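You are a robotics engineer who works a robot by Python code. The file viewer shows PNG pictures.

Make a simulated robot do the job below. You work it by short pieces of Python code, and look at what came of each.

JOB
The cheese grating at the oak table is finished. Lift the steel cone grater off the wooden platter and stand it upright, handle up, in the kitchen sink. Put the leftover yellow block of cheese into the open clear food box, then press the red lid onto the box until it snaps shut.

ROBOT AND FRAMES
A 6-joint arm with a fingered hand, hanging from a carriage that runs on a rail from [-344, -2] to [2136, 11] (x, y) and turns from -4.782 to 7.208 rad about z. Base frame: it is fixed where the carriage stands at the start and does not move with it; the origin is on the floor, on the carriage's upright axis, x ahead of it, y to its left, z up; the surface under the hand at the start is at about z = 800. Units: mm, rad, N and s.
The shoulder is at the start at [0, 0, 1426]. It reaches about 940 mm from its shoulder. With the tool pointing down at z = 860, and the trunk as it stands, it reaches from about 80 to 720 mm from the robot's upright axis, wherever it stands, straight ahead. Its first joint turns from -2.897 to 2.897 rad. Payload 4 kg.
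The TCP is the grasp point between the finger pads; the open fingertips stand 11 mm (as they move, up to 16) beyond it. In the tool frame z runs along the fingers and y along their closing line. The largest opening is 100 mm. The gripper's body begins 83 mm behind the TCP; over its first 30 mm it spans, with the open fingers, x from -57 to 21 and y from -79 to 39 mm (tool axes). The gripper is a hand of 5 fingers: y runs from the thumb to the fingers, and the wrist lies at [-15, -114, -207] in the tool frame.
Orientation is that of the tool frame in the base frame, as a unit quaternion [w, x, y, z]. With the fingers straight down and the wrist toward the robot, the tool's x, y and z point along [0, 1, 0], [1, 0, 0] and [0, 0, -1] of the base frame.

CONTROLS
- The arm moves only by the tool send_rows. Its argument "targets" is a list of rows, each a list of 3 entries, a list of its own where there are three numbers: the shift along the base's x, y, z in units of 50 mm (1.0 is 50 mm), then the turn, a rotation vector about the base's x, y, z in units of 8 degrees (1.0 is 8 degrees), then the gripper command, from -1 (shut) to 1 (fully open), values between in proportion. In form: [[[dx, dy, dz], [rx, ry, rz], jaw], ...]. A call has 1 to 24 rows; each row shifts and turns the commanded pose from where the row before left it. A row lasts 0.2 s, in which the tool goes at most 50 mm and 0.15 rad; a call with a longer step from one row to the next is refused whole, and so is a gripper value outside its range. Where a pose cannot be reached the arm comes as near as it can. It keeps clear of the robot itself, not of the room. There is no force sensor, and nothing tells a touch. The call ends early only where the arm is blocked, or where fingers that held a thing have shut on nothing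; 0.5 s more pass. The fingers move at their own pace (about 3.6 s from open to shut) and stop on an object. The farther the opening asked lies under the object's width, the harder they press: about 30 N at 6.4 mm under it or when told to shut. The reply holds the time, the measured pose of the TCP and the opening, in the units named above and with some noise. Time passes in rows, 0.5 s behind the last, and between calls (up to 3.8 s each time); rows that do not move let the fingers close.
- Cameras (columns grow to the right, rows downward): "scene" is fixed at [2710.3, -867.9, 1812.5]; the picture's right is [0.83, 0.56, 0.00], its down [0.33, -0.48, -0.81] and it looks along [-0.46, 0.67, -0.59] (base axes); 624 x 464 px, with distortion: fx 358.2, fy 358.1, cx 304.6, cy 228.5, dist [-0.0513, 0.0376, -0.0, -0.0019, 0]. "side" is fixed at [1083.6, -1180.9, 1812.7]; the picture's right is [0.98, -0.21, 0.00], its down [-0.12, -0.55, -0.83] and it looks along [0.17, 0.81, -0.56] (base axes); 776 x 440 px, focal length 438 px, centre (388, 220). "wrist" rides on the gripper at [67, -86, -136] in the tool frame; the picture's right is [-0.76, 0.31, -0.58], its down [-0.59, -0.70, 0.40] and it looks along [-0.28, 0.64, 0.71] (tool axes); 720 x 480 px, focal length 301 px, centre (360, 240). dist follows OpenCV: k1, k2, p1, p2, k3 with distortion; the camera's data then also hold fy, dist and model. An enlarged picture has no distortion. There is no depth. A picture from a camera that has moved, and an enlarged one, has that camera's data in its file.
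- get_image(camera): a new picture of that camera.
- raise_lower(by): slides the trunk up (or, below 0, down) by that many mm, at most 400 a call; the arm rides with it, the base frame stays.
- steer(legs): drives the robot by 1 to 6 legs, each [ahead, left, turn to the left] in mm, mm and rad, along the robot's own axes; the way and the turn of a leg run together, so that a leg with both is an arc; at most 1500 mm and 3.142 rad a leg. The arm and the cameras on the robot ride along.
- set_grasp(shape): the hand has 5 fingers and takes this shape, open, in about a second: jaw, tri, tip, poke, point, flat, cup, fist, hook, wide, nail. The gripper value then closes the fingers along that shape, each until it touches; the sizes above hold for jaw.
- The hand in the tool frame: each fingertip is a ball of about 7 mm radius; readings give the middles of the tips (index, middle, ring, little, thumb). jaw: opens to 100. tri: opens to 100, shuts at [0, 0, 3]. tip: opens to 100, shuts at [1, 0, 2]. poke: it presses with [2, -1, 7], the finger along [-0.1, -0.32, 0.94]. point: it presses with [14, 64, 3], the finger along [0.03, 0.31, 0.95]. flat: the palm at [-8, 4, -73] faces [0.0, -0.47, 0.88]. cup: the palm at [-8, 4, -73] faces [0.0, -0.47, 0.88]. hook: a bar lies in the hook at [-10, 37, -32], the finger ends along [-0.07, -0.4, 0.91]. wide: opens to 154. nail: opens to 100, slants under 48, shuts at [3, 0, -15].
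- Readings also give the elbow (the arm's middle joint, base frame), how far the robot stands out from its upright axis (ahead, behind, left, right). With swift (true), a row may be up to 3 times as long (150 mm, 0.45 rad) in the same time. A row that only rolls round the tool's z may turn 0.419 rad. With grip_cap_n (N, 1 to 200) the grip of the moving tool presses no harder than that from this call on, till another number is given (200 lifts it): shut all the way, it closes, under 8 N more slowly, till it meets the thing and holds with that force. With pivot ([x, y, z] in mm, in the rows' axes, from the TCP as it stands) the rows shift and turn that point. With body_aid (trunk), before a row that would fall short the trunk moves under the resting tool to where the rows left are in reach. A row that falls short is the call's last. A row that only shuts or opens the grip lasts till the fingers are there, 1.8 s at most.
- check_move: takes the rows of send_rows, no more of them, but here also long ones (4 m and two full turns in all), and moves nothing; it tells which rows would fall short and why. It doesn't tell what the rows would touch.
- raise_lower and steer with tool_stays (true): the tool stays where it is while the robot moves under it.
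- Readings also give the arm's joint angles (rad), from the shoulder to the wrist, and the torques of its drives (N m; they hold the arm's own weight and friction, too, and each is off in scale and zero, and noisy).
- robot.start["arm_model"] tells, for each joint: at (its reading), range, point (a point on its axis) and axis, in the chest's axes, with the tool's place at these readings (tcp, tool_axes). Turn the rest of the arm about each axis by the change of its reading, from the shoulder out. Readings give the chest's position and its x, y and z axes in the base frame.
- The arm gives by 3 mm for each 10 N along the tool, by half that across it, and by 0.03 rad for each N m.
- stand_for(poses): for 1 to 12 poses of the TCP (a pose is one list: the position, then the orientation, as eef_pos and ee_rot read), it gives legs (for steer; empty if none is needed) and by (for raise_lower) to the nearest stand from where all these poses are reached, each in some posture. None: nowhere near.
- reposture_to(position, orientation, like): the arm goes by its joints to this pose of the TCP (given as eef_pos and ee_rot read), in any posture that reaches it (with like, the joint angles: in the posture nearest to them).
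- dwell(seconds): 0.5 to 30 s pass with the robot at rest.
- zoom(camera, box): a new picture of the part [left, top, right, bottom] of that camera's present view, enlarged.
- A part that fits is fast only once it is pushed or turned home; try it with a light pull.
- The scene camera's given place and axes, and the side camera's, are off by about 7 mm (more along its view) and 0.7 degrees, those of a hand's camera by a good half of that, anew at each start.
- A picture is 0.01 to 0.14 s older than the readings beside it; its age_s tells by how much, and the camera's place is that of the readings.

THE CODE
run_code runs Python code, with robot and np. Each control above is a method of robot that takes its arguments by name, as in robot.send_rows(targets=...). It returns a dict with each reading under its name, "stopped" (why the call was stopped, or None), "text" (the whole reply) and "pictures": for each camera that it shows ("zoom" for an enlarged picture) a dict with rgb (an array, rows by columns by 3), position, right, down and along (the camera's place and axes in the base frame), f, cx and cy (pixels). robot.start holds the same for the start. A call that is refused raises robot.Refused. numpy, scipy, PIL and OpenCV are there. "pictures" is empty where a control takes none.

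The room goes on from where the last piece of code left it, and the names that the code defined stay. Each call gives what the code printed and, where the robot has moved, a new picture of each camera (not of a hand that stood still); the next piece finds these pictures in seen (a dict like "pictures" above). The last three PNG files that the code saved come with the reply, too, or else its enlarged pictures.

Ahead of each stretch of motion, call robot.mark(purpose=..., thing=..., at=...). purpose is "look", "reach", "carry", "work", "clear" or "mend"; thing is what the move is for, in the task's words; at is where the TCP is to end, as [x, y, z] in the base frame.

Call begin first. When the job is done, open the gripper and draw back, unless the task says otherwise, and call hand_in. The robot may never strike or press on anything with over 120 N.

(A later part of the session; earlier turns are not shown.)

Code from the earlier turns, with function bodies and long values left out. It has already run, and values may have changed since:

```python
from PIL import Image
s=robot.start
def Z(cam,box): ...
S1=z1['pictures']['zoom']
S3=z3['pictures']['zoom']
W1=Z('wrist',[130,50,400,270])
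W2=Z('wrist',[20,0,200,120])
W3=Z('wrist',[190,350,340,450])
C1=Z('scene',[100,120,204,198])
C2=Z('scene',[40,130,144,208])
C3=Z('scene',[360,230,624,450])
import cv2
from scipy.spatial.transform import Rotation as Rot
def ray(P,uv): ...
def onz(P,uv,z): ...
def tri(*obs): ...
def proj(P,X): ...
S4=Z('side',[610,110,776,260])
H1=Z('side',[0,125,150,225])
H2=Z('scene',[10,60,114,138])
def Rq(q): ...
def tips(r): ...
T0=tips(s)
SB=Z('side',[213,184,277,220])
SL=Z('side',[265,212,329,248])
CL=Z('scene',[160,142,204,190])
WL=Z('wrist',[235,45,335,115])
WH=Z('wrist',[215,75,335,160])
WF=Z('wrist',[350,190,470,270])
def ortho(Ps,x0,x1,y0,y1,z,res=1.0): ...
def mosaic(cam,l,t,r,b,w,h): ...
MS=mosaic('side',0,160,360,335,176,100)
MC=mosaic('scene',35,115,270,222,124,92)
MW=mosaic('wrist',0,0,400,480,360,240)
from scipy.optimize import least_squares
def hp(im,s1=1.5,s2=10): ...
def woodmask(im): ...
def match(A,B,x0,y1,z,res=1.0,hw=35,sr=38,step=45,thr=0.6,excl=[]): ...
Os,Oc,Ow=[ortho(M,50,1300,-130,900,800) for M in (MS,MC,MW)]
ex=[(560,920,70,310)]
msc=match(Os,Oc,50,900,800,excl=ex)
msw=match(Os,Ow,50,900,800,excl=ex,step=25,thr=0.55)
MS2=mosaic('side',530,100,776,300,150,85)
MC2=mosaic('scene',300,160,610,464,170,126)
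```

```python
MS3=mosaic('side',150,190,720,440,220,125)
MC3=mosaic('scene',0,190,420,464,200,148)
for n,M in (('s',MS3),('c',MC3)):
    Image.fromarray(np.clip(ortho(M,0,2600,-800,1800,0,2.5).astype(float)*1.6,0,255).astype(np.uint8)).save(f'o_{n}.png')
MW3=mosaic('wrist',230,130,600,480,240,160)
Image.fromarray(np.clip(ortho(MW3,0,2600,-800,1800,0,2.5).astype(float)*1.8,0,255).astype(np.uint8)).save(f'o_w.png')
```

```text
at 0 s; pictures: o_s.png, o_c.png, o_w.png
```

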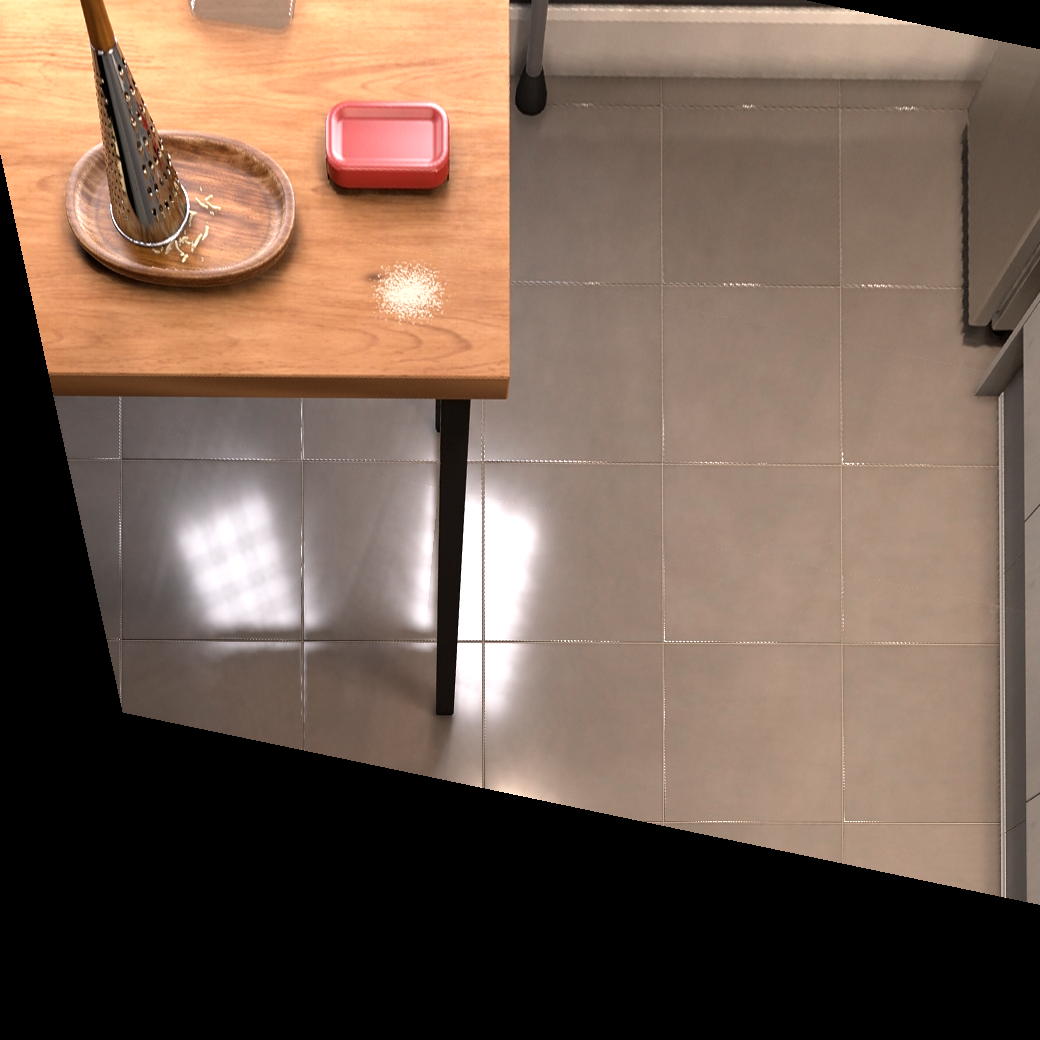

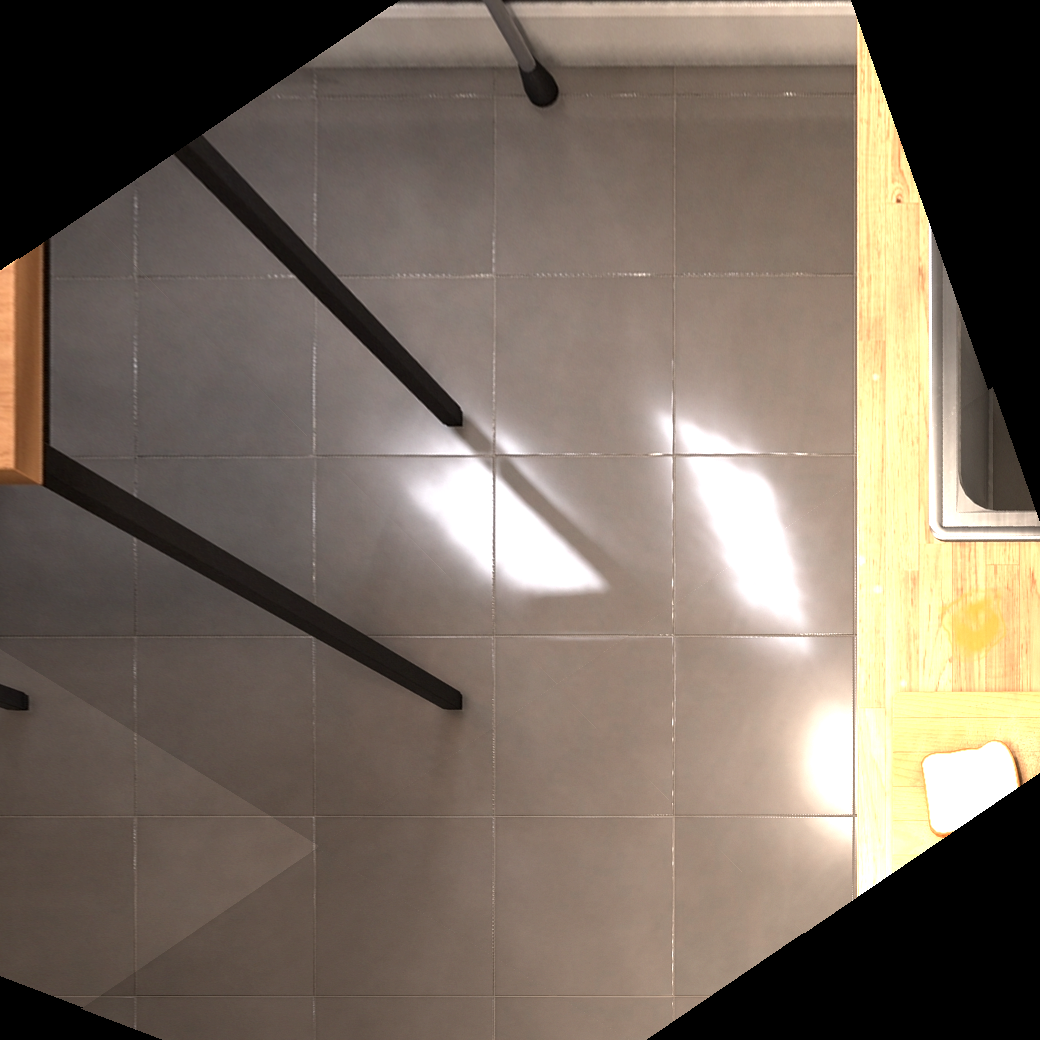

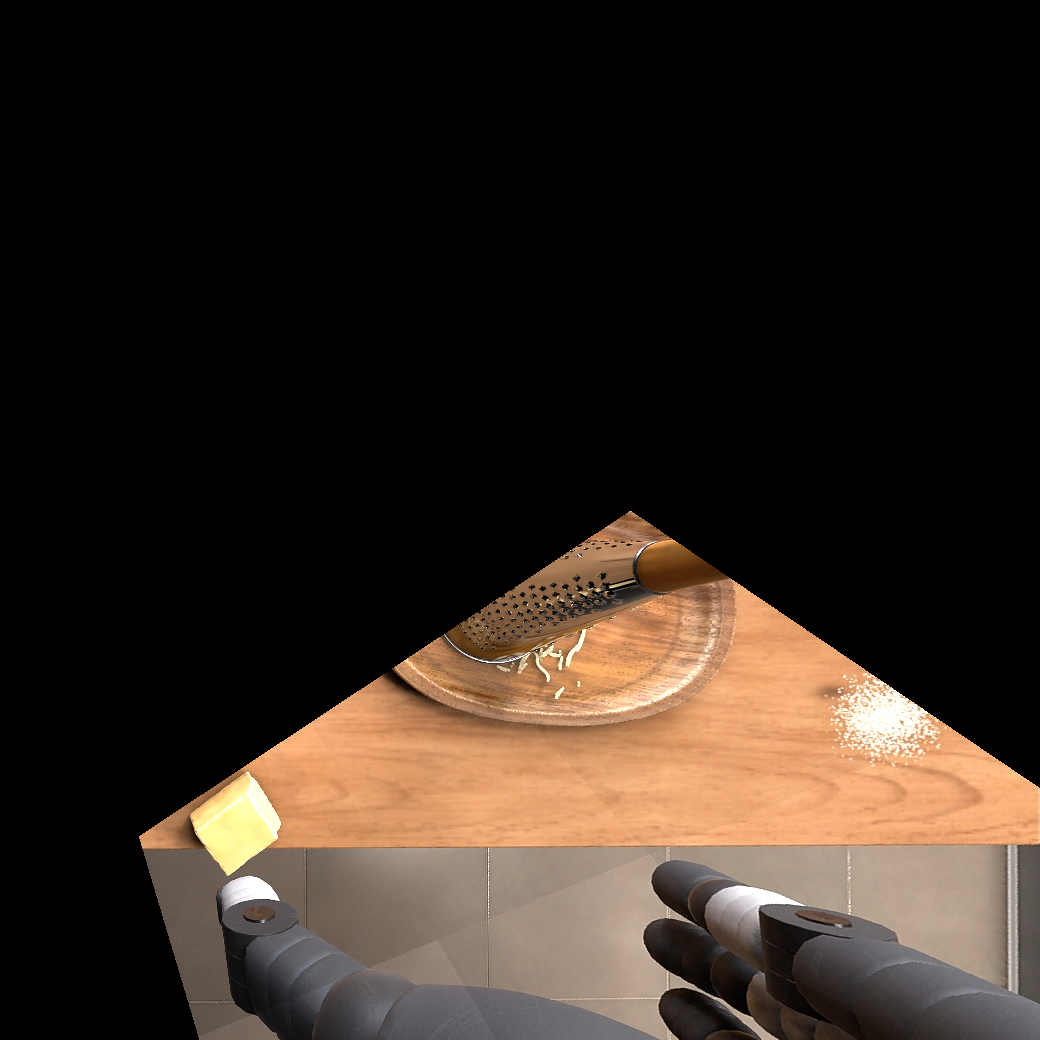

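```python
def Rc(P):
    M=np.c_[P['right'],P['down'],P['along']];U,_,Vt=np.linalg.svd(M);return U@Vt
def ob_pt(cam,P,X):   # observation from a nominal 3D point
    d=Rc(P).T@(np.array(X)-P['position']);return (cam,np.array(P['position']),Rc(P),d/np.linalg.norm(d))
def ob_uv(cam,P,uv):
    o,d=ray(P,uv);return ob_pt(cam,P,o+1000*d)
CI={'side':0,'scene':1,'wrist':2}
PS,PC,PW=MS[0],MC[0],MW[0]
plane_pairs=[]  # (plane id, obA, obB, sigma mm)
for a,b,c in msc:
    if c>0.8:plane_pairs.append((0,ob_pt('side',PS,a),ob_pt('scene',PC,b),1.0))
for a,b,c in msw:
    if c>0.8:plane_pairs.append((0,ob_pt('side',PS,a),ob_pt('wrist',PW,b),1.0))
cp=lambda uv:np.array([2100+1.3*uv[0],900-1.3*uv[1],900])
for a,b in [((273,211),(290,183)),((276,541),(290,520)),((522,300),(547,269)),((339,416),(357,392)),((255,709),(268,692)),((242,884),(254,870)),((283,1001),(294,988)),((232,53),(250,21))]:
    plane_pairs.append((1,ob_pt('side',PS,cp(a)),ob_pt('scene',PC,cp(b)),1.5))
fp=lambda uv:np.array([2.5*uv[0],1800-2.5*uv[1],0])
fs={(0,0):(121,639),(1,0):(303,640),(2,0):(484,641),(3,0):(664,642),(4,0):(843,644),(0,1):(121,459),(1,1):(302,460),(2,1):(483,461),(3,1):(663,463),(4,1):(842,464),(3,2):(662,284),(4,2):(841,286),(3,3):(661,106),(4,3):(840,108),(3,-1):(664.5,821),(4,-1):(844,822)}
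fc={(0,0):(135,636),(1,0):(314,635.5),(2,0):(494,635),(3,0):(673.5,634.5),(0,1):(135,456),(1,1):(314,455.5),(2,1):(494,455),(3,1):(674,454),(1,2):(315,276),(2,2):(494,275),(3,2):(674,274),(2,3):(495,95),(3,3):(675,94),(0,-1):(135,816),(1,-1):(314,816),(2,-1):(494,815.5),(3,-1):(673.5,815.5),(0,-2):(135,995),(2,-2):(494,995.5),(3,-2):(674,995.5)}
floor_obs=[(k,ob_pt('side',PS,fp(v))) for k,v in fs.items()]+[(k,ob_pt('scene',PC,fp(v))) for k,v in fc.items()]+[((2,-2),ob_pt('wrist',PW,fp((489,999))))]
known=[(T0[i],ob_uv('scene',H2,uv),2.5) for i,uv in enumerate([(451,371),(436,381),(418,381),(391,363)])]
known+=[(T0[2],ob_uv('side',H1,(526,371)),2.5),(T0[3],ob_uv('side',H1,(502,358)),3)]
known+=[(T0[i],ob_uv('wrist',WF,uv),1.2) for i,uv in enumerate([(148,198),(245,296),(373,363)])]
free=[([ob_uv('side',S1,(236,87)),ob_uv('wrist',WH,(450,72)),ob_uv('scene',C1,(149,91))],1.5),
 ([ob_uv('side',S3,(288,198)),ob_uv('wrist',W3,(294,384)),ob_uv('scene',C2,(244,211))],1.5),
 ([ob_uv('side',S3,(316,233)),ob_uv('wrist',W3,(465,328)),ob_uv('scene',C2,(227,228))],1.5),
 ([ob_uv('side',S3,(380,153)),ob_uv('wrist',W3,(280,148)),ob_uv('scene',C2,(294,209))],1.5)]
def solveBA(x0=None):
    def res(x):
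        Rs=[Rot.from_rotvec(x[6*i:6*i+3]/1000).as_matrix() for i in range(3)]
        def R_(ob):
            i=CI[ob[0]];return ob[1]+ob[2]@x[6*i+3:6*i+6],ob[2]@Rs[i]@ob[3]
        def oz(ob,z):
            o,d=R_(ob);return (o+d*(z-o[2])/d[2])[:2]
        r=[]
        for i,k in enumerate((1,1,0.55)):
            r+=list(x[6*i:6*i+3]/(9*k))+list(x[6*i+3:6*i+6]/(np.array([5,5,9])*k))
        for pl,a,b,sg in plane_pairs:r+=list((oz(a,x[18+pl])-oz(b,x[18+pl]))/sg)
        c,s_=np.cos(x[23]/1000),np.sin(x[23]/1000)
        for (i,j),ob in floor_obs:r+=list((oz(ob,0)-x[20:22]-x[22]*np.array([c*i-s_*j,s_*i+c*j]))/2)
        for X,ob,sg in known:
            o,d=R_(ob);r+=list(np.cross(X-o,d)/sg)
        for obs,sg in free:
            rs=[R_(o) for o in obs];A=sum(np.eye(3)-np.outer(d,d) for o,d in rs);b=sum((np.eye(3)-np.outer(d,d))@o for o,d in rs)
            X=np.linalg.solve(A,b)
            for o,d in rs:r+=list(np.cross(X-o,d)/sg)
        return np.array(r)
    if x0 is None:x0=np.r_[np.zeros(18),800,900,300,200,450,0]
    so=least_squares(res,x0,loss='soft_l1')
    cov=np.linalg.inv(so.jac.T@so.jac)
    print('rms',np.sqrt(np.mean(so.fun**2)),'max',np.abs(so.fun).max());print(so.x);print(np.sqrt(np.diag(cov)))
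    return so.x
XB=solveBA()
def fix(cam,P):
    i=CI[cam];R=Rc(P);Q=dict(P);Q['position']=np.array(P['position'])+R@XB[6*i+3:6*i+6]
    R2=R@Rot.from_rotvec(XB[6*i:6*i+3]/1000).as_matrix();Q['right'],Q['down'],Q['along']=R2.T;return Q
fS=lambda P:fix('side',P);fC=lambda P:fix('scene',P);fW=lambda P:fix('wrist',P)
print('handle top',tri((fS(S1),(236,87)),(fW(WH),(450,72)),(fC(C1),(149,91))))
print('handle bottom',tri((fS(S1),(263,186)),(fW(W1),(352,200)),(fC(C1),(173,174))))
print('base ctr',tri((fS(S1),(304,330)),(fW(W1),(283,325)),(fC(C1),(213,297))))
for a,b,c in [((288,198),(294,384),(244,211)),((316,233),(465,328),(227,228)),((380,153),(280,148),(294,209)),((407,188),(440,120),(274,226))]:
    print('cheese',tri((fS(S3),a),(fW(W3),b),(fC(C2),c)))
print('spout',tri((fS(S4),(709,108)),(fC(C3),(380,102))))
print('sink bottom corner',tri((fS(S4),(552,266)),(fC(C3),(398,212))))
```

```text
rms 0.32555512519609736 max 1.6381792534354798
[  6.5   3.2  -7.7  -1.3   2.   -1.3   2.7  -4.3  -0.6   1.8   0.8  -8.2   2.5   0.6   1.1  -0.9   0.3   8.1 799.6 909.4 316.3 205.8 453.    4. ]
[0.4 1.8 1.1 2.5 1.3 2.5 0.4 1.6 1.2 4.  1.9 3.6 1.4 1.4 1.6 0.8 0.7 1.5 0.7 1.  1.8 1.3 0.4 2. ]
handle top (array([ 696.3,  186.9, 1044.5]), [0.8, 0.6, 0.8])
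handle bottom (array([695.3, 186.3, 954.8]), [0.8, 0.7, 0.2])
base ctr (array([694.3, 187.5, 811.1]), [2.2, 0.6, 2.5])
cheese (array([430.8,  -2.8, 852.1]), [0.8, 0.5, 0.9])
cheese (array([456. , -36.1, 852.3]), [0.3, 0.5, 0.7])
cheese (array([472.1,  27.8, 852.9]), [0.3, 0.2, 0.3])
cheese (array([495.2,  -6.6, 852.9]), [0.8, 0.3, 0.8])
spout (array([2783.2,   56.5, 1117.5]), [2.3, 2.3])
sink bottom corner (array([2894.1,  253.1,  749.2]), [1.3, 1.3])
at 0 s; pictures: none, as the robot has not moved
```

```python
CS=Z('scene',[380,240,560,410])
SS=Z('side',[660,150,776,240])
a=ortho([fC(P) for P in MC2],2380,3080,-300,400,912);b=ortho([fC(CS)],2380,3080,-300,400,740)
Image.fromarray(np.hstack([a,np.clip(b*1.7,0,255).astype(np.uint8)])).save('a.png')
Image.fromarray(SS['rgb']).save('b.png');Image.fromarray(CS['rgb']).resize((1248,916)).save('c.png')
```

```text
at 0 s; pictures: a.png, b.png, c.png
```

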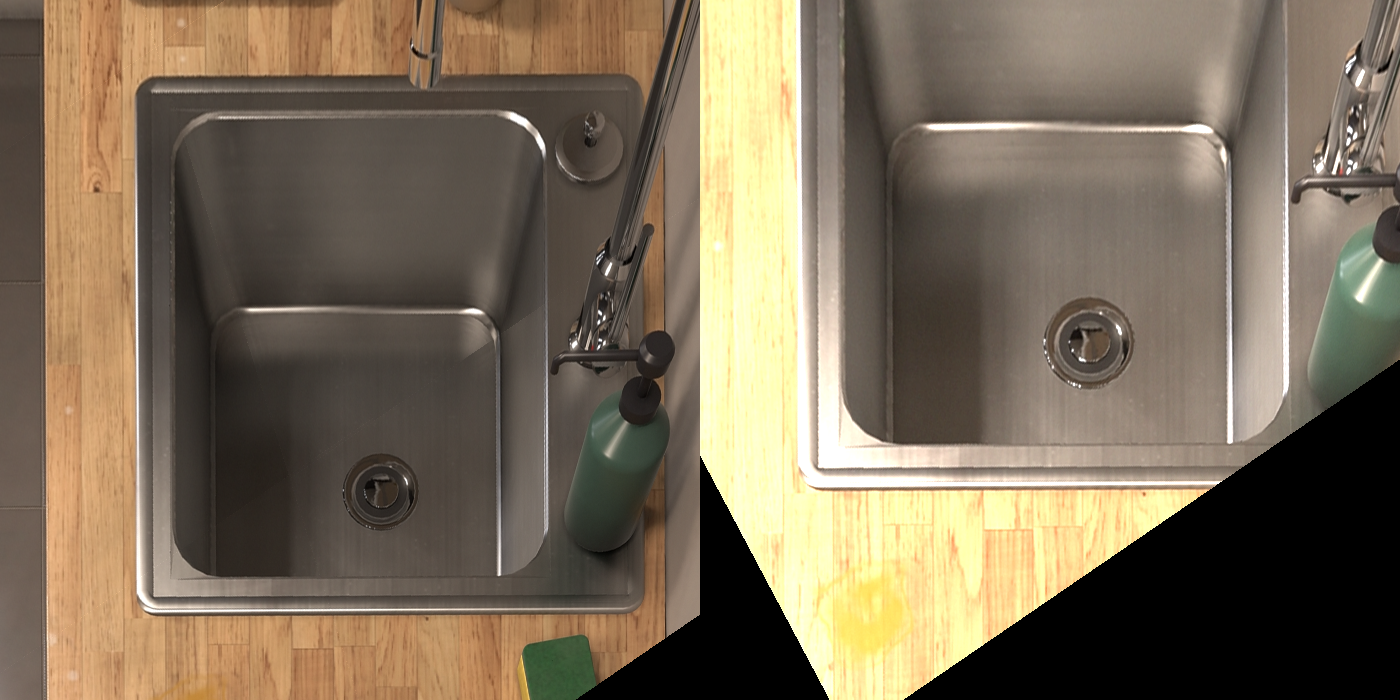

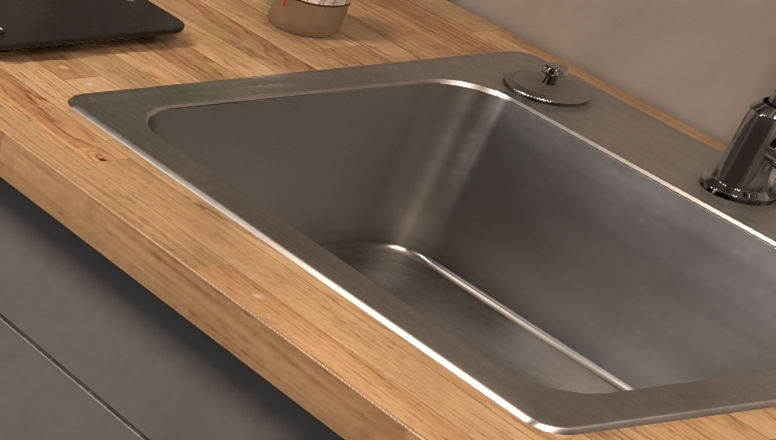

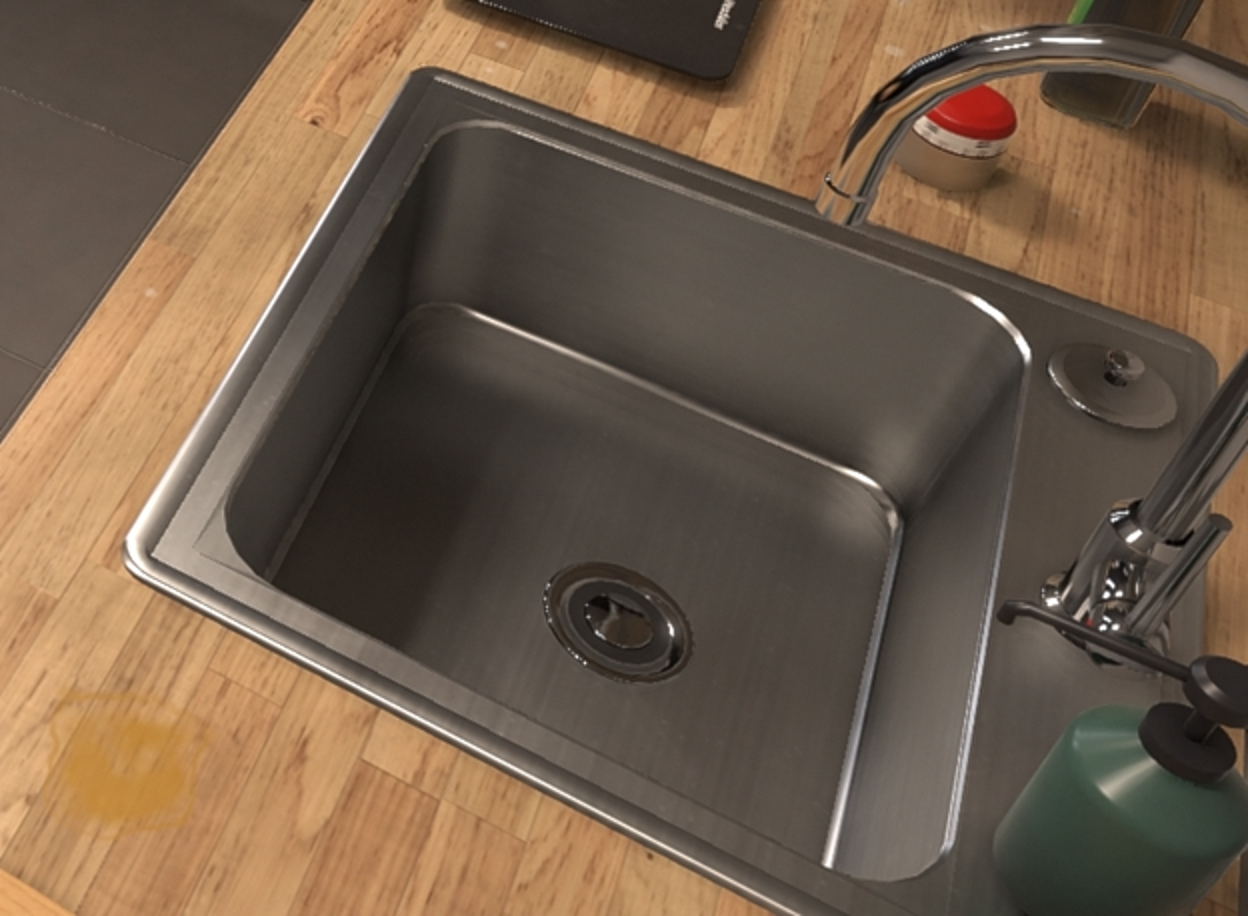

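```python
def grid(im,x0,y1,res,step=20):
    im=im.copy();H,W=im.shape[:2]
    for X in np.arange(np.ceil(x0/step)*step,x0+W*res,step):
        u=int(round((X-x0)/res))
        for Y in np.arange(np.floor(y1/step)*step,y1-H*res,-step):
            v=int(round((y1-Y)/res));cv2.drawMarker(im,(u,v),(0,255,255),cv2.MARKER_CROSS,5,1)
            if X==np.ceil(x0/step)*step:cv2.putText(im,str(int(Y)),(2,v-3),0,0.35,(255,255,255),1)
        cv2.putText(im,str(int(X)),(u-12,H-4),0,0.35,(255,255,255),1)
    return im
def og(P,x0,x1,y0,y1,z,res=0.4,step=20):return grid(ortho(P,x0,x1,y0,y1,z,res),x0,y1,res,step)
Image.fromarray(np.vstack([np.hstack([og(P,710,930,420,570,z,0.45) for P in (fS(SB),fC(CL),fW(W2))]) for z in (865,800)])).save('a.png')
Image.fromarray(np.vstack([np.hstack([og(P,915,1135,190,340,z,0.45) for P in (fS(SL),fC(CL),fW(WL))]) for z in (820,800)])).save('b.png')
print('flap top',tri((fS(SL),(651,226)),(fC(CL),(348,400))),'bottom',tri((fS(SL),(657,284)),(fC(CL),(353,427))))
AM=s['arm_model'];JI=[0,1,3,4,5,6]
lo=np.array([AM['range'][i][0] for i in JI]);hi=np.array([AM['range'][i][1] for i in JI])
def fk(q,st=(0,0,1426.2,0)):
    R=Rot.from_rotvec([0,0,st[3]]).as_matrix();t=np.array(st[:3],float);pts=[]
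    for k,i in enumerate(JI):
        p=np.array(AM['point'][i]);a=np.array(AM['axis'][i]);a=a/np.linalg.norm(a)
        pts.append(R@p+t)
        Ri=Rot.from_rotvec(a*(q[k]-AM['at'][i])).as_matrix()
        t=t+R@(p-Ri@p);R=R@Ri
    return R@np.array(AM['tcp'])+t,R@np.array(AM['tool_axes']).T,np.array(pts)
def ik(p,R,q0,st=(0,0,1426.2,0)):
    def f(q):
        a,b,_=fk(q,st);return np.r_[a-p,200*Rot.from_matrix(b@R.T).as_rotvec()]
    so=least_squares(f,np.clip(q0,lo+1e-4,hi-1e-4),bounds=(lo,hi));return so.x,np.linalg.norm(so.fun)
def Rdown(yaw,pitch=0,roll=0):
    # yaw (deg): direction of tool y; pitch>0: fingers lean toward tool y
    R0=np.array([[0,1,0],[1,0,0],[0,0,-1.]]).T
    return Rot.from_euler('z',yaw,degrees=True).as_matrix()@Rot.from_euler('y',-pitch,degrees=True).as_matrix()@Rot.from_euler('x',roll,degrees=True).as_matrix()@R0
qnow=lambda r:np.array(r['joint angles'])[JI]
def show(name,p,R,q0,st=(0,0,1426.2,0)):
    q,e=ik(np.array(p,float),R,q0,st);pts=fk(q,st)[2]
    print(name,np.round(q,2).tolist(),'err %.1f'%e,'elbow',pts[2],'w',pts[3]);return q
q0=qnow(s)
for yaw in (0,15):
  for z in (1075,1012,1175):
    show(f'grater {yaw} {z}',[696,187,z],Rdown(yaw),q0)
for z in (1175,940):show(f'sink {z}',[2675,165,z],Rdown(10),q0,(1985,10,1426,0))
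for z in (1175,940):show(f'sink {z}',[2675,165,z],Rdown(10),q0,(2060,10,1426,0))
for sx in (800,880):
  st=(sx,4,1426,np.pi/2)
  for z in (950,828):show(f'cheese {z}',[463,-4,z],Rdown(127),q0+np.r_[-1.5,0,0,0,0,0],st)
  for z in (950,832):show(f'box {z}',[820,490,z],Rdown(83),q0,st)
  for z in (950,812):show(f'lid {z}',[1025,265,z],Rdown(90),q0,st)
```

```text
flap top (array([1110.3,  244. ,  821.5]), [1.3, 1.3]) bottom (array([1110.2,  242.5,  801.5]), [0.4, 0.4])
grater 0 1075 [-0.37, 0.85, 1.08, 0.73, -1.24, -0.4] err 0.0 elbow [ 282.2  110.7 1208.7] w [ 512.1  200.9 1261.5]
grater 0 1012 [-0.35, 0.77, 1.01, 0.49, -1.12, -0.17] err 0.0 elbow [ 269.2   97.8 1187.1] w [ 506.   183.9 1204.2]
grater 0 1175 [-0.16, 0.96, 1.22, -0.72, -1.57, 0.86] err 22.6 elbow [ 321.6   51.8 1244.3] w [ 544.9   87.8 1356.5]
grater 15 1075 [-0.23, 0.79, 1.18, -0.08, -1.32, 0.05] err 0.0 elbow [ 282.2   65.2 1191.1] w [ 520.9  120.4 1252.1]
grater 15 1012 [-0.23, 0.74, 1.06, -0.04, -1.16, 0.02] err 0.0 elbow [ 271.7   64.2 1178.7] w [ 516.5  122.1 1200.7]
grater 15 1175 [-0.29, 0.92, 1.24, 0.41, -1.52, -0.38] err 0.7 elbow [ 305.5   91.3 1232.4] w [ 523.5  156.5 1341.8]
sink 1175 [-0.17, 0.88, 1.34, -0.24, -1.57, 0.24] err 0.0 elbow [2289.4   63.2 1216.9] w [2508.5  101.5 1336.5]
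sink 940 [-0.21, 0.68, 0.96, 0.04, -1.0, -0.0] err 0.0 elbow [2242.1   64.7 1161.2] w [2488.3  117.2 1141.4]
sink 1175 [-0.21, 0.71, 1.69, -0.13, -1.75, 0.16] err 0.0 elbow [2323.    67.1 1167.6] w [2515.8  109.  1325.2]
sink 940 [-0.25, 0.44, 1.37, 0.12, -1.16, -0.05] err 0.0 elbow [2246.2   57.8 1106.3] w [2489.8  120.4 1128.7]
cheese 950 [-1.55, -0.09, 2.21, -1.37, -2.01, 2.14] err 14.2 elbow [ 797.1    4.1 1052.9] w [ 564.2    8.7 1150.3]
cheese 828 [-1.58, 0.01, 1.8, -1.47, -2.01, 2.39] err 51.7 elbow [ 760.3    3.5 1055. ] w [ 508.8    0.4 1077.6]
box 950 [-0.02, 0.06, 1.93, 0.39, -1.34, -0.26] err 0.0 elbow [ 798.6   65.5 1058. ] w [ 792.8  308.3 1127.1]
box 832 [0.04, 0.01, 1.62, 0.09, -0.99, -0.01] err 0.0 elbow [ 801.6   46.1 1055.3] w [ 810.8  297.5 1033.9]
lid 950 [0.74, -0.02, 2.14, 1.47, -1.99, -2.09] err 0.6 elbow [ 821.3   27.2 1054.2] w [ 978.3  198.5 1153.2]
lid 812 [1.29, -0.1, 1.68, -1.31, -0.93, 0.02] err 0.0 elbow [ 800.7    4.2 1052.9] w [1041.3   72.7 1018.7]
cheese 950 [-1.56, 0.13, 1.96, -1.42, -2.01, 2.2] err 13.6 elbow [ 795.1    5.1 1062.7] w [ 559.4    8.3 1153.2]
cheese 828 [-1.58, 0.21, 1.57, -1.47, -2.01, 2.4] err 61.3 elbow [ 764.7    2.9 1071.2] w [ 512.8    0.3 1087.6]
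box 950 [0.07, 0.29, 1.82, -1.47, -1.59, 1.52] err 26.4 elbow [ 889.3  145.9 1081.1] w [ 904.4  378.5 1178. ]
box 832 [-0.24, 0.04, 1.6, 0.39, -0.98, -0.04] err 0.0 elbow [ 868.1   53.3 1056.4] w [ 808.9  297.7 1034.5]
lid 950 [0.46, -0.17, 2.32, 1.47, -1.84, -1.85] err 8.5 elbow [ 868.9  -18.4 1053.7] w [ 970.8  186.5 1160.4]
lid 812 [1.16, -0.31, 1.86, -1.14, -0.92, -0.02] err 0.0 elbow [ 810.   -26.4 1060.8] w [1038.5   72.7 1019.4]
at 0 s; pictures: a.png, b.png
```

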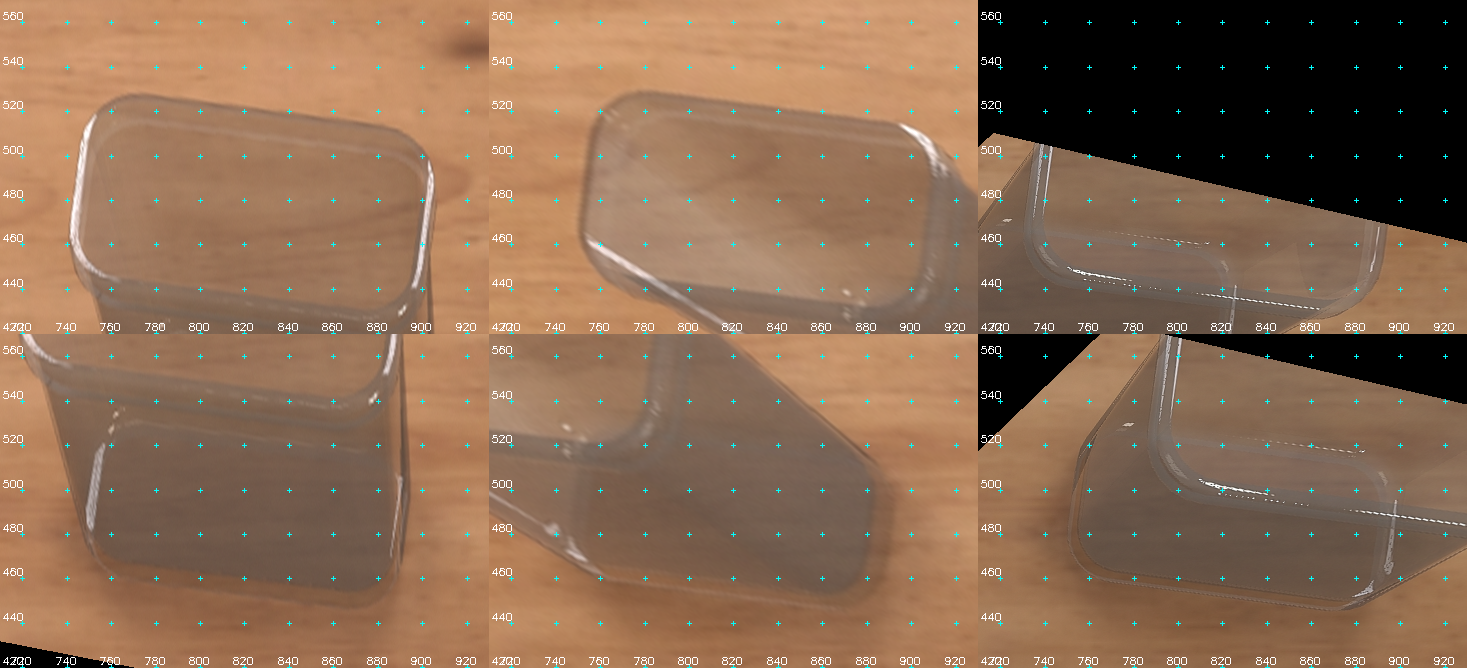

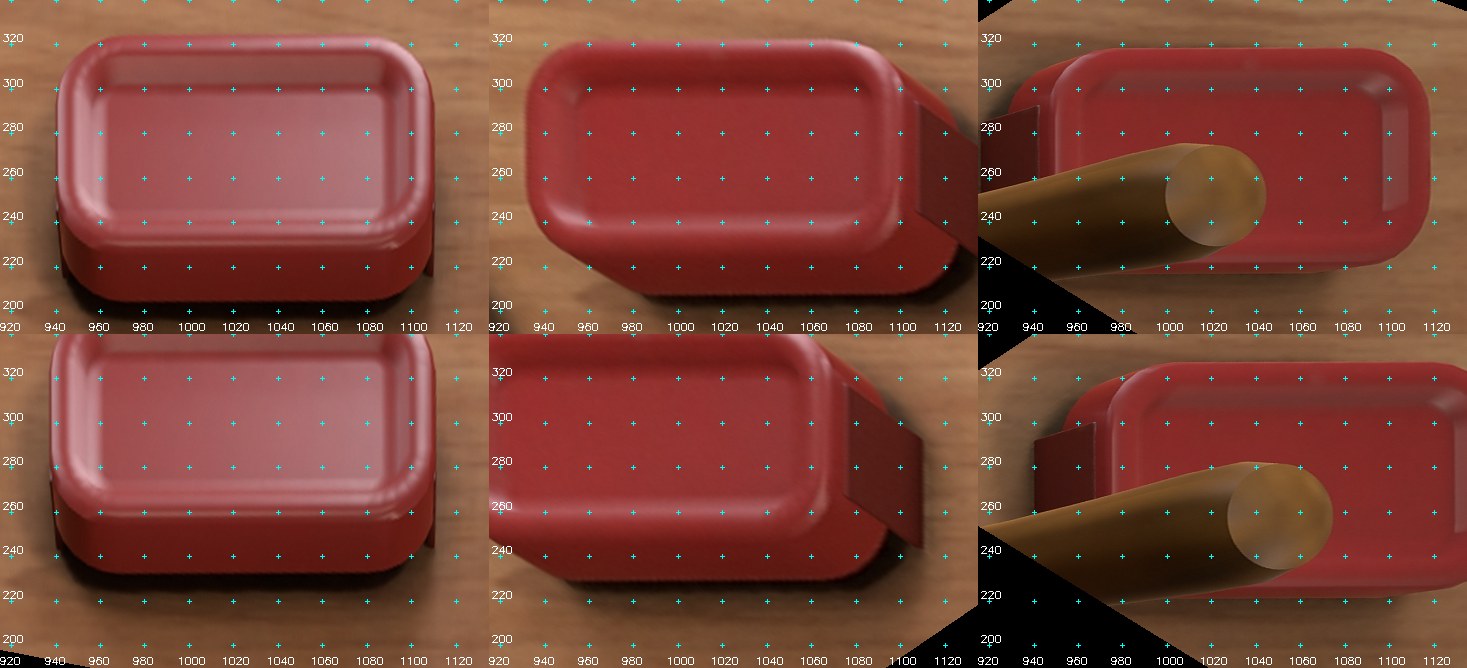

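```python
from scipy.spatial.transform import Slerp
from scipy.interpolate import BSpline
cmd={'p':np.array([481.4,63.7,1120.1]),'R':Rdown(0),'g':1.0}
def ease(t,a=0.3):
    # trapezoid speed profile, 0..1
    t=np.asarray(t,float);v=1/(1-a)
    return np.where(t<a,v*t*t/(2*a),np.where(t>1-a,1-v*(1-t)**2/(2*a),v*(t-a/2)))
def curve(pts,n,a=0.3):
    pts=np.array(pts,float);k=min(2,len(pts)-1);m=len(pts)
    kn=np.r_[np.zeros(k),np.linspace(0,1,m-k+1),np.ones(k)]
    c=BSpline(kn,pts,k)(np.linspace(0,1,500));L=np.r_[0,np.cumsum(np.linalg.norm(np.diff(c,axis=0),axis=1))]
    e=ease(np.arange(1,n+1)/n,a)
    return np.array([np.interp(e*L[-1],L,c[:,i]) for i in range(3)]).T,e
def plan(pts,n,R=None,g=None,rspan=(0,1),gspan=(0,1),a=0.3,start=None):
    c=start or cmd
    ps,e=curve([c['p']]+list(pts),n,a)
    R=c['R'] if R is None else R;g=c['g'] if g is None else g
    sl=Slerp([0,1],Rot.from_matrix([c['R'],R]))
    fr=np.clip((e-rspan[0])/(rspan[1]-rspan[0]),0,1);fg=np.clip((np.arange(1,n+1)/n-gspan[0])/(gspan[1]-gspan[0]),0,1)
    return [(ps[i],sl(fr[i]).as_matrix(),c['g']+(g-c['g'])*fg[i]) for i in range(n)]
def rows(path):
    p,R=cmd['p'],cmd['R'];out=[]
    for a,b,g in path:
        out.append([((a-p)/50).tolist(),(np.degrees(Rot.from_matrix(b@R.T).as_rotvec())/8).tolist(),float(np.clip(g,-1,1))]);p,R=a,b
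    return out
def rep(r):
    global last;last=r
    print('t',r['time_s'],'stopped',r['stopped'],'pos',r['eef_pos'],'w',r['grip_width'],'dpos',np.array(r['eef_pos'])-cmd['p'],'drot',np.round(np.degrees(Rot.from_matrix(Rq(r['ee_rot'])@cmd['R'].T).as_rotvec()),2).tolist())
    print(' q',r['joint angles'],'tq',r['joint torques'],'base',r['robot x, y, heading'],'chest',r['chest position']);print(' tips',r['fingertips'])
def go(path,**kw):
    r=robot.send_rows(targets=rows(path),**kw)
    cmd['p'],cmd['R'],cmd['g']=np.array(path[-1][0]),path[-1][1],path[-1][2]
    rep(r)
    if r['stopped']:print(r['text'])
    return r
def hold(n,g=None):return [(cmd['p'].copy(),cmd['R'],cmd['g'] if g is None else g)]*n
def stof(r):return (r['chest position'][0],r['chest position'][1],r['chest position'][2],r['robot x, y, heading'][2])
def sim(path,q,st):
    for i,(p,R,g) in enumerate(path):q=show(f'{i} {p}',p,R,q,st)
    return q
last=s
def yawof(R):return np.degrees(np.arctan2(R[1,1],R[0,1]))
pa=plan([[640,156,1112],[696,187,1100],[696,187,1065]],10,R=Rdown(14),g=0.4,rspan=(0,0.9))
sim(pa,q0,stof(s))
print(robot.check_move(targets=rows(pa))['text'])
```

```text
0 [ 487.    67.  1119.8] [-0.1, 0.32, 2.19, -0.19, -1.87, 0.25] err 0.0 elbow [ 151.8   14.9 1086. ] w [ 329.    32.3 1264.9]
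1 [ 503.9   76.8 1118.9] [-0.11, 0.36, 2.12, -0.19, -1.84, 0.26] err 0.0 elbow [ 163.1   18.3 1091.4] w [ 344.9   38.6 1265.4]
2 [ 532.    93.1 1117.4] [-0.13, 0.41, 2.02, -0.2, -1.79, 0.26] err 0.0 elbow [ 181.7   24.1 1101.6] w [ 371.4   49.3 1266.4]
3 [ 565.8  112.7 1115.4] [-0.15, 0.49, 1.88, -0.22, -1.72, 0.26] err 0.0 elbow [ 204.    31.3 1115.8] w [ 403.3   61.9 1267.9]
4 [ 599.5  132.3 1113.1] [-0.17, 0.56, 1.73, -0.24, -1.65, 0.27] err 0.0 elbow [ 226.5   38.5 1132.7] w [ 435.5   73.9 1269.9]
5 [ 633.3  151.7 1110.4] [-0.17, 0.65, 1.56, -0.33, -1.57, 0.33] err 0.0 elbow [ 250.4   43.6 1153.6] w [ 469.5   81.8 1273.1]
6 [ 667.   171.  1106.2] [-0.29, 0.75, 1.37, 0.41, -1.46, -0.35] err 0.0 elbow [ 267.4   79.  1178.9] w [ 490.9  144.9 1276.1]
7 [ 690.7  184.1 1090. ] [-0.24, 0.78, 1.23, -0.03, -1.37, 0.02] err 0.0 elbow [ 280.4   67.1 1190.1] w [ 515.4  123.2 1263.4]
8 [ 695.7  186.9 1071.5] [-0.24, 0.78, 1.17, -0.01, -1.31, 0.01] err 0.0 elbow [ 279.9   68.4 1189.9] w [ 518.4  126.6 1249.1]
9 [ 696.  187. 1065.] [-0.24, 0.78, 1.16, -0.01, -1.29, 0.01] err 0.0 elbow [ 278.8   68.2 1188.6] w [ 518.2  126.7 1243.8]
would fall short: row 7 (row 7: the arm can't take that pose from this posture; short by 17.0 mm and 0.017 rad; another posture of the arm reaches the last pose; with body_aid the robot looks for a place from which the rows are in reach)
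fingertips at the last pose, as now bent (base frame): [[747.0, 206.0, 1065.0], [753.0, 190.0, 1061.0], [758.0, 173.0, 1065.0], [757.0, 158.0, 1086.0], [639.0, 173.0, 1062.0]]
at 0 s; pictures: scene, wrist, side
```

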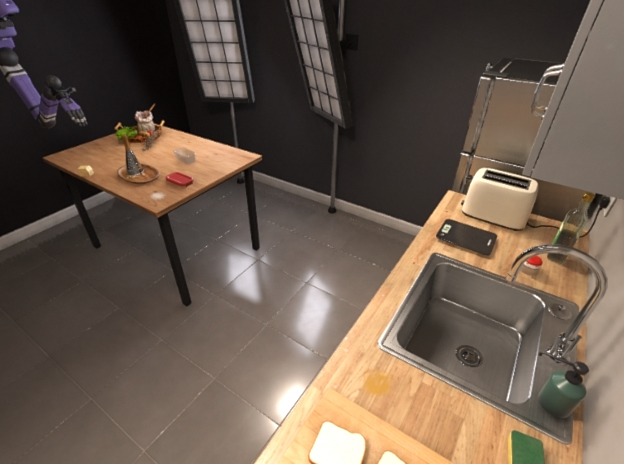

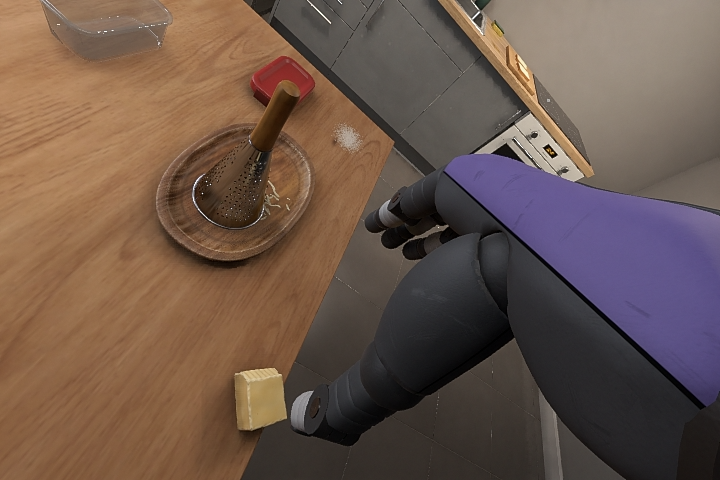

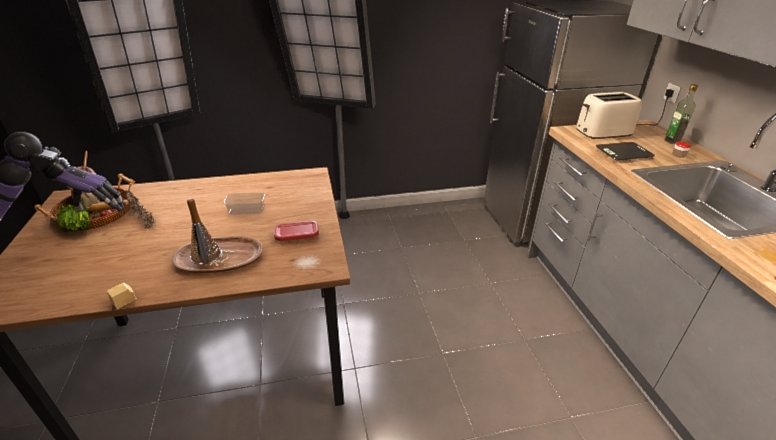

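```python
def wblend(path,qa,qb,st,span=(0,1)):
    ps=np.array([cmd['p']]+[p for p,_,_ in path]);L=np.cumsum(np.linalg.norm(np.diff(ps,axis=0),axis=1));L/=L[-1]
    out=[];q=qa.copy()
    for (p,R,g),e in zip(path,L):
        f_=np.clip((e-span[0])/(span[1]-span[0]),0,1);w=qa+(qb-qa)*f_
        mk=lambda x:np.array([x[0],x[1],x[2],w[3],x[3],w[5]])
        def f(x):
            a,b,_=fk(mk(x),st);return np.r_[(a-p)*5,100*Rot.from_matrix(b@R.T).as_rotvec()]
        q=mk(least_squares(f,q[[0,1,2,4]]).x)
        out.append((p,Rot.from_matrix(fk(q,st)[1]).as_matrix(),g))
    out[-1]=path[-1]
    return out
qb,_=ik(pa[-1][0],pa[-1][1],np.array([-0.24,0.78,1.16,0,-1.29,0]),stof(s))
pb=wblend(pa,q0,qb,stof(s),(0,0.55))
print([np.round(Rot.from_matrix(R@Rdown(0).T).as_rotvec(degrees=True),1).tolist() for _,R,_ in pb])
print(robot.check_move(targets=rows(pb))['text'])
```

```text
[[0.1, 0.0, 0.6], [0.2, 0.1, 2.3], [0.3, 0.1, 5.1], [0.2, 0.1, 8.1], [-0.0, 0.0, 10.7], [-0.1, -0.0, 12.3], [-0.1, -0.0, 13.3], [-0.0, -0.0, 13.9], [-0.0, -0.0, 14.0], [0.0, 0.0, 14.0]]
every row is in reach
fingertips at the last pose, as now bent (base frame): [[747.0, 206.0, 1065.0], [753.0, 190.0, 1061.0], [758.0, 173.0, 1065.0], [757.0, 158.0, 1086.0], [639.0, 173.0, 1062.0]]
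at 0 s; pictures: scene, wrist, side
```

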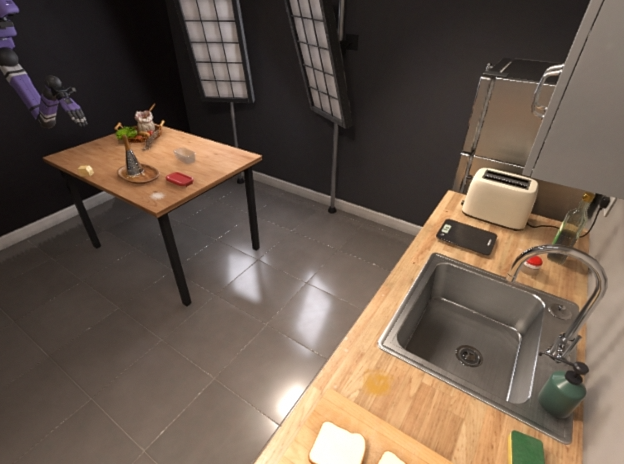

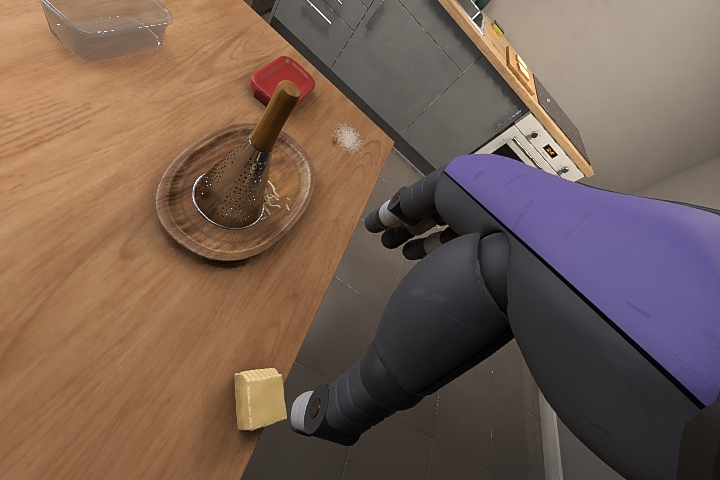

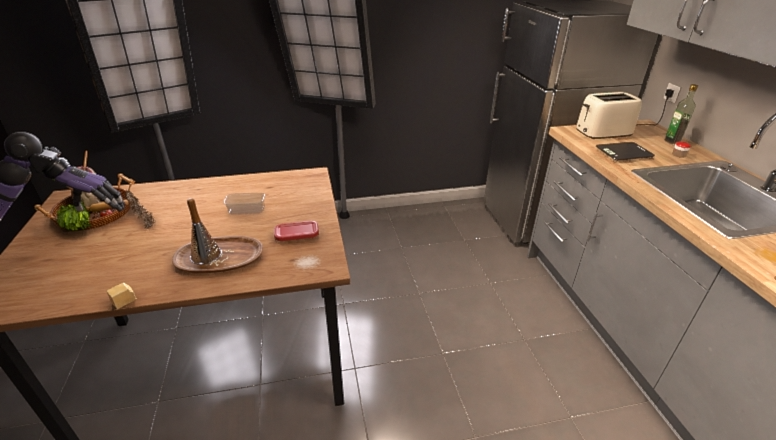

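```python
pa=plan([[640,157,1112],[695.3,188.5,1100],[695.3,188.5,1062]],10,R=Rdown(14),g=0.3,rspan=(0,0.9))
qb,_=ik(pa[-1][0],pa[-1][1],qb,stof(s));pb=wblend(pa,q0,qb,stof(s),(0,0.55))
robot.mark(purpose='reach',thing='steel cone grater',at=[695,188,1009])
r=go(pb)
WA=Z('wrist',[0,0,720,480]);WA1=Z('wrist',[220,170,460,450]);SA=Z('side',[130,130,260,275])
print(proj(fW(WA1),[[696.3,186.9,1044.5],[695.3,186.3,954.8]]),proj(fS(SA),tips(r)))
```

```text
t 2.5 stopped None pos [696.2, 187.7, 1062.7] w 63.4 dpos [ 0.9 -0.8  0.7] drot [0.07, 0.09, -0.19]
 q [-0.239, 0.78, 0.0, 1.154, -0.017, -1.29, 0.016] tq [0.07, 31.22, -0.15, 7.93, 0.12, 1.28, 0.0] base [-2.0, -2.8, -0.001] chest [-0.6, -0.0, 1426.2]
 tips [[6.5, 37.0, 4.3], [-11.1, 38.9, 3.8], [-27.4, 39.9, 0.3], [-43.3, 40.1, -14.9], [0.3, -36.0, 3.5]]
[[361.2 239.2]
 [258.3 287.4]] [[406.8 190.8]
 [410.4 197.4]
 [412.3 201.3]
 [411.1 196. ]
 [336.7 206.8]]
at 2 s; pictures: scene, wrist, side, 077_zoom.png, 078_zoom.png, 079_zoom.png
```

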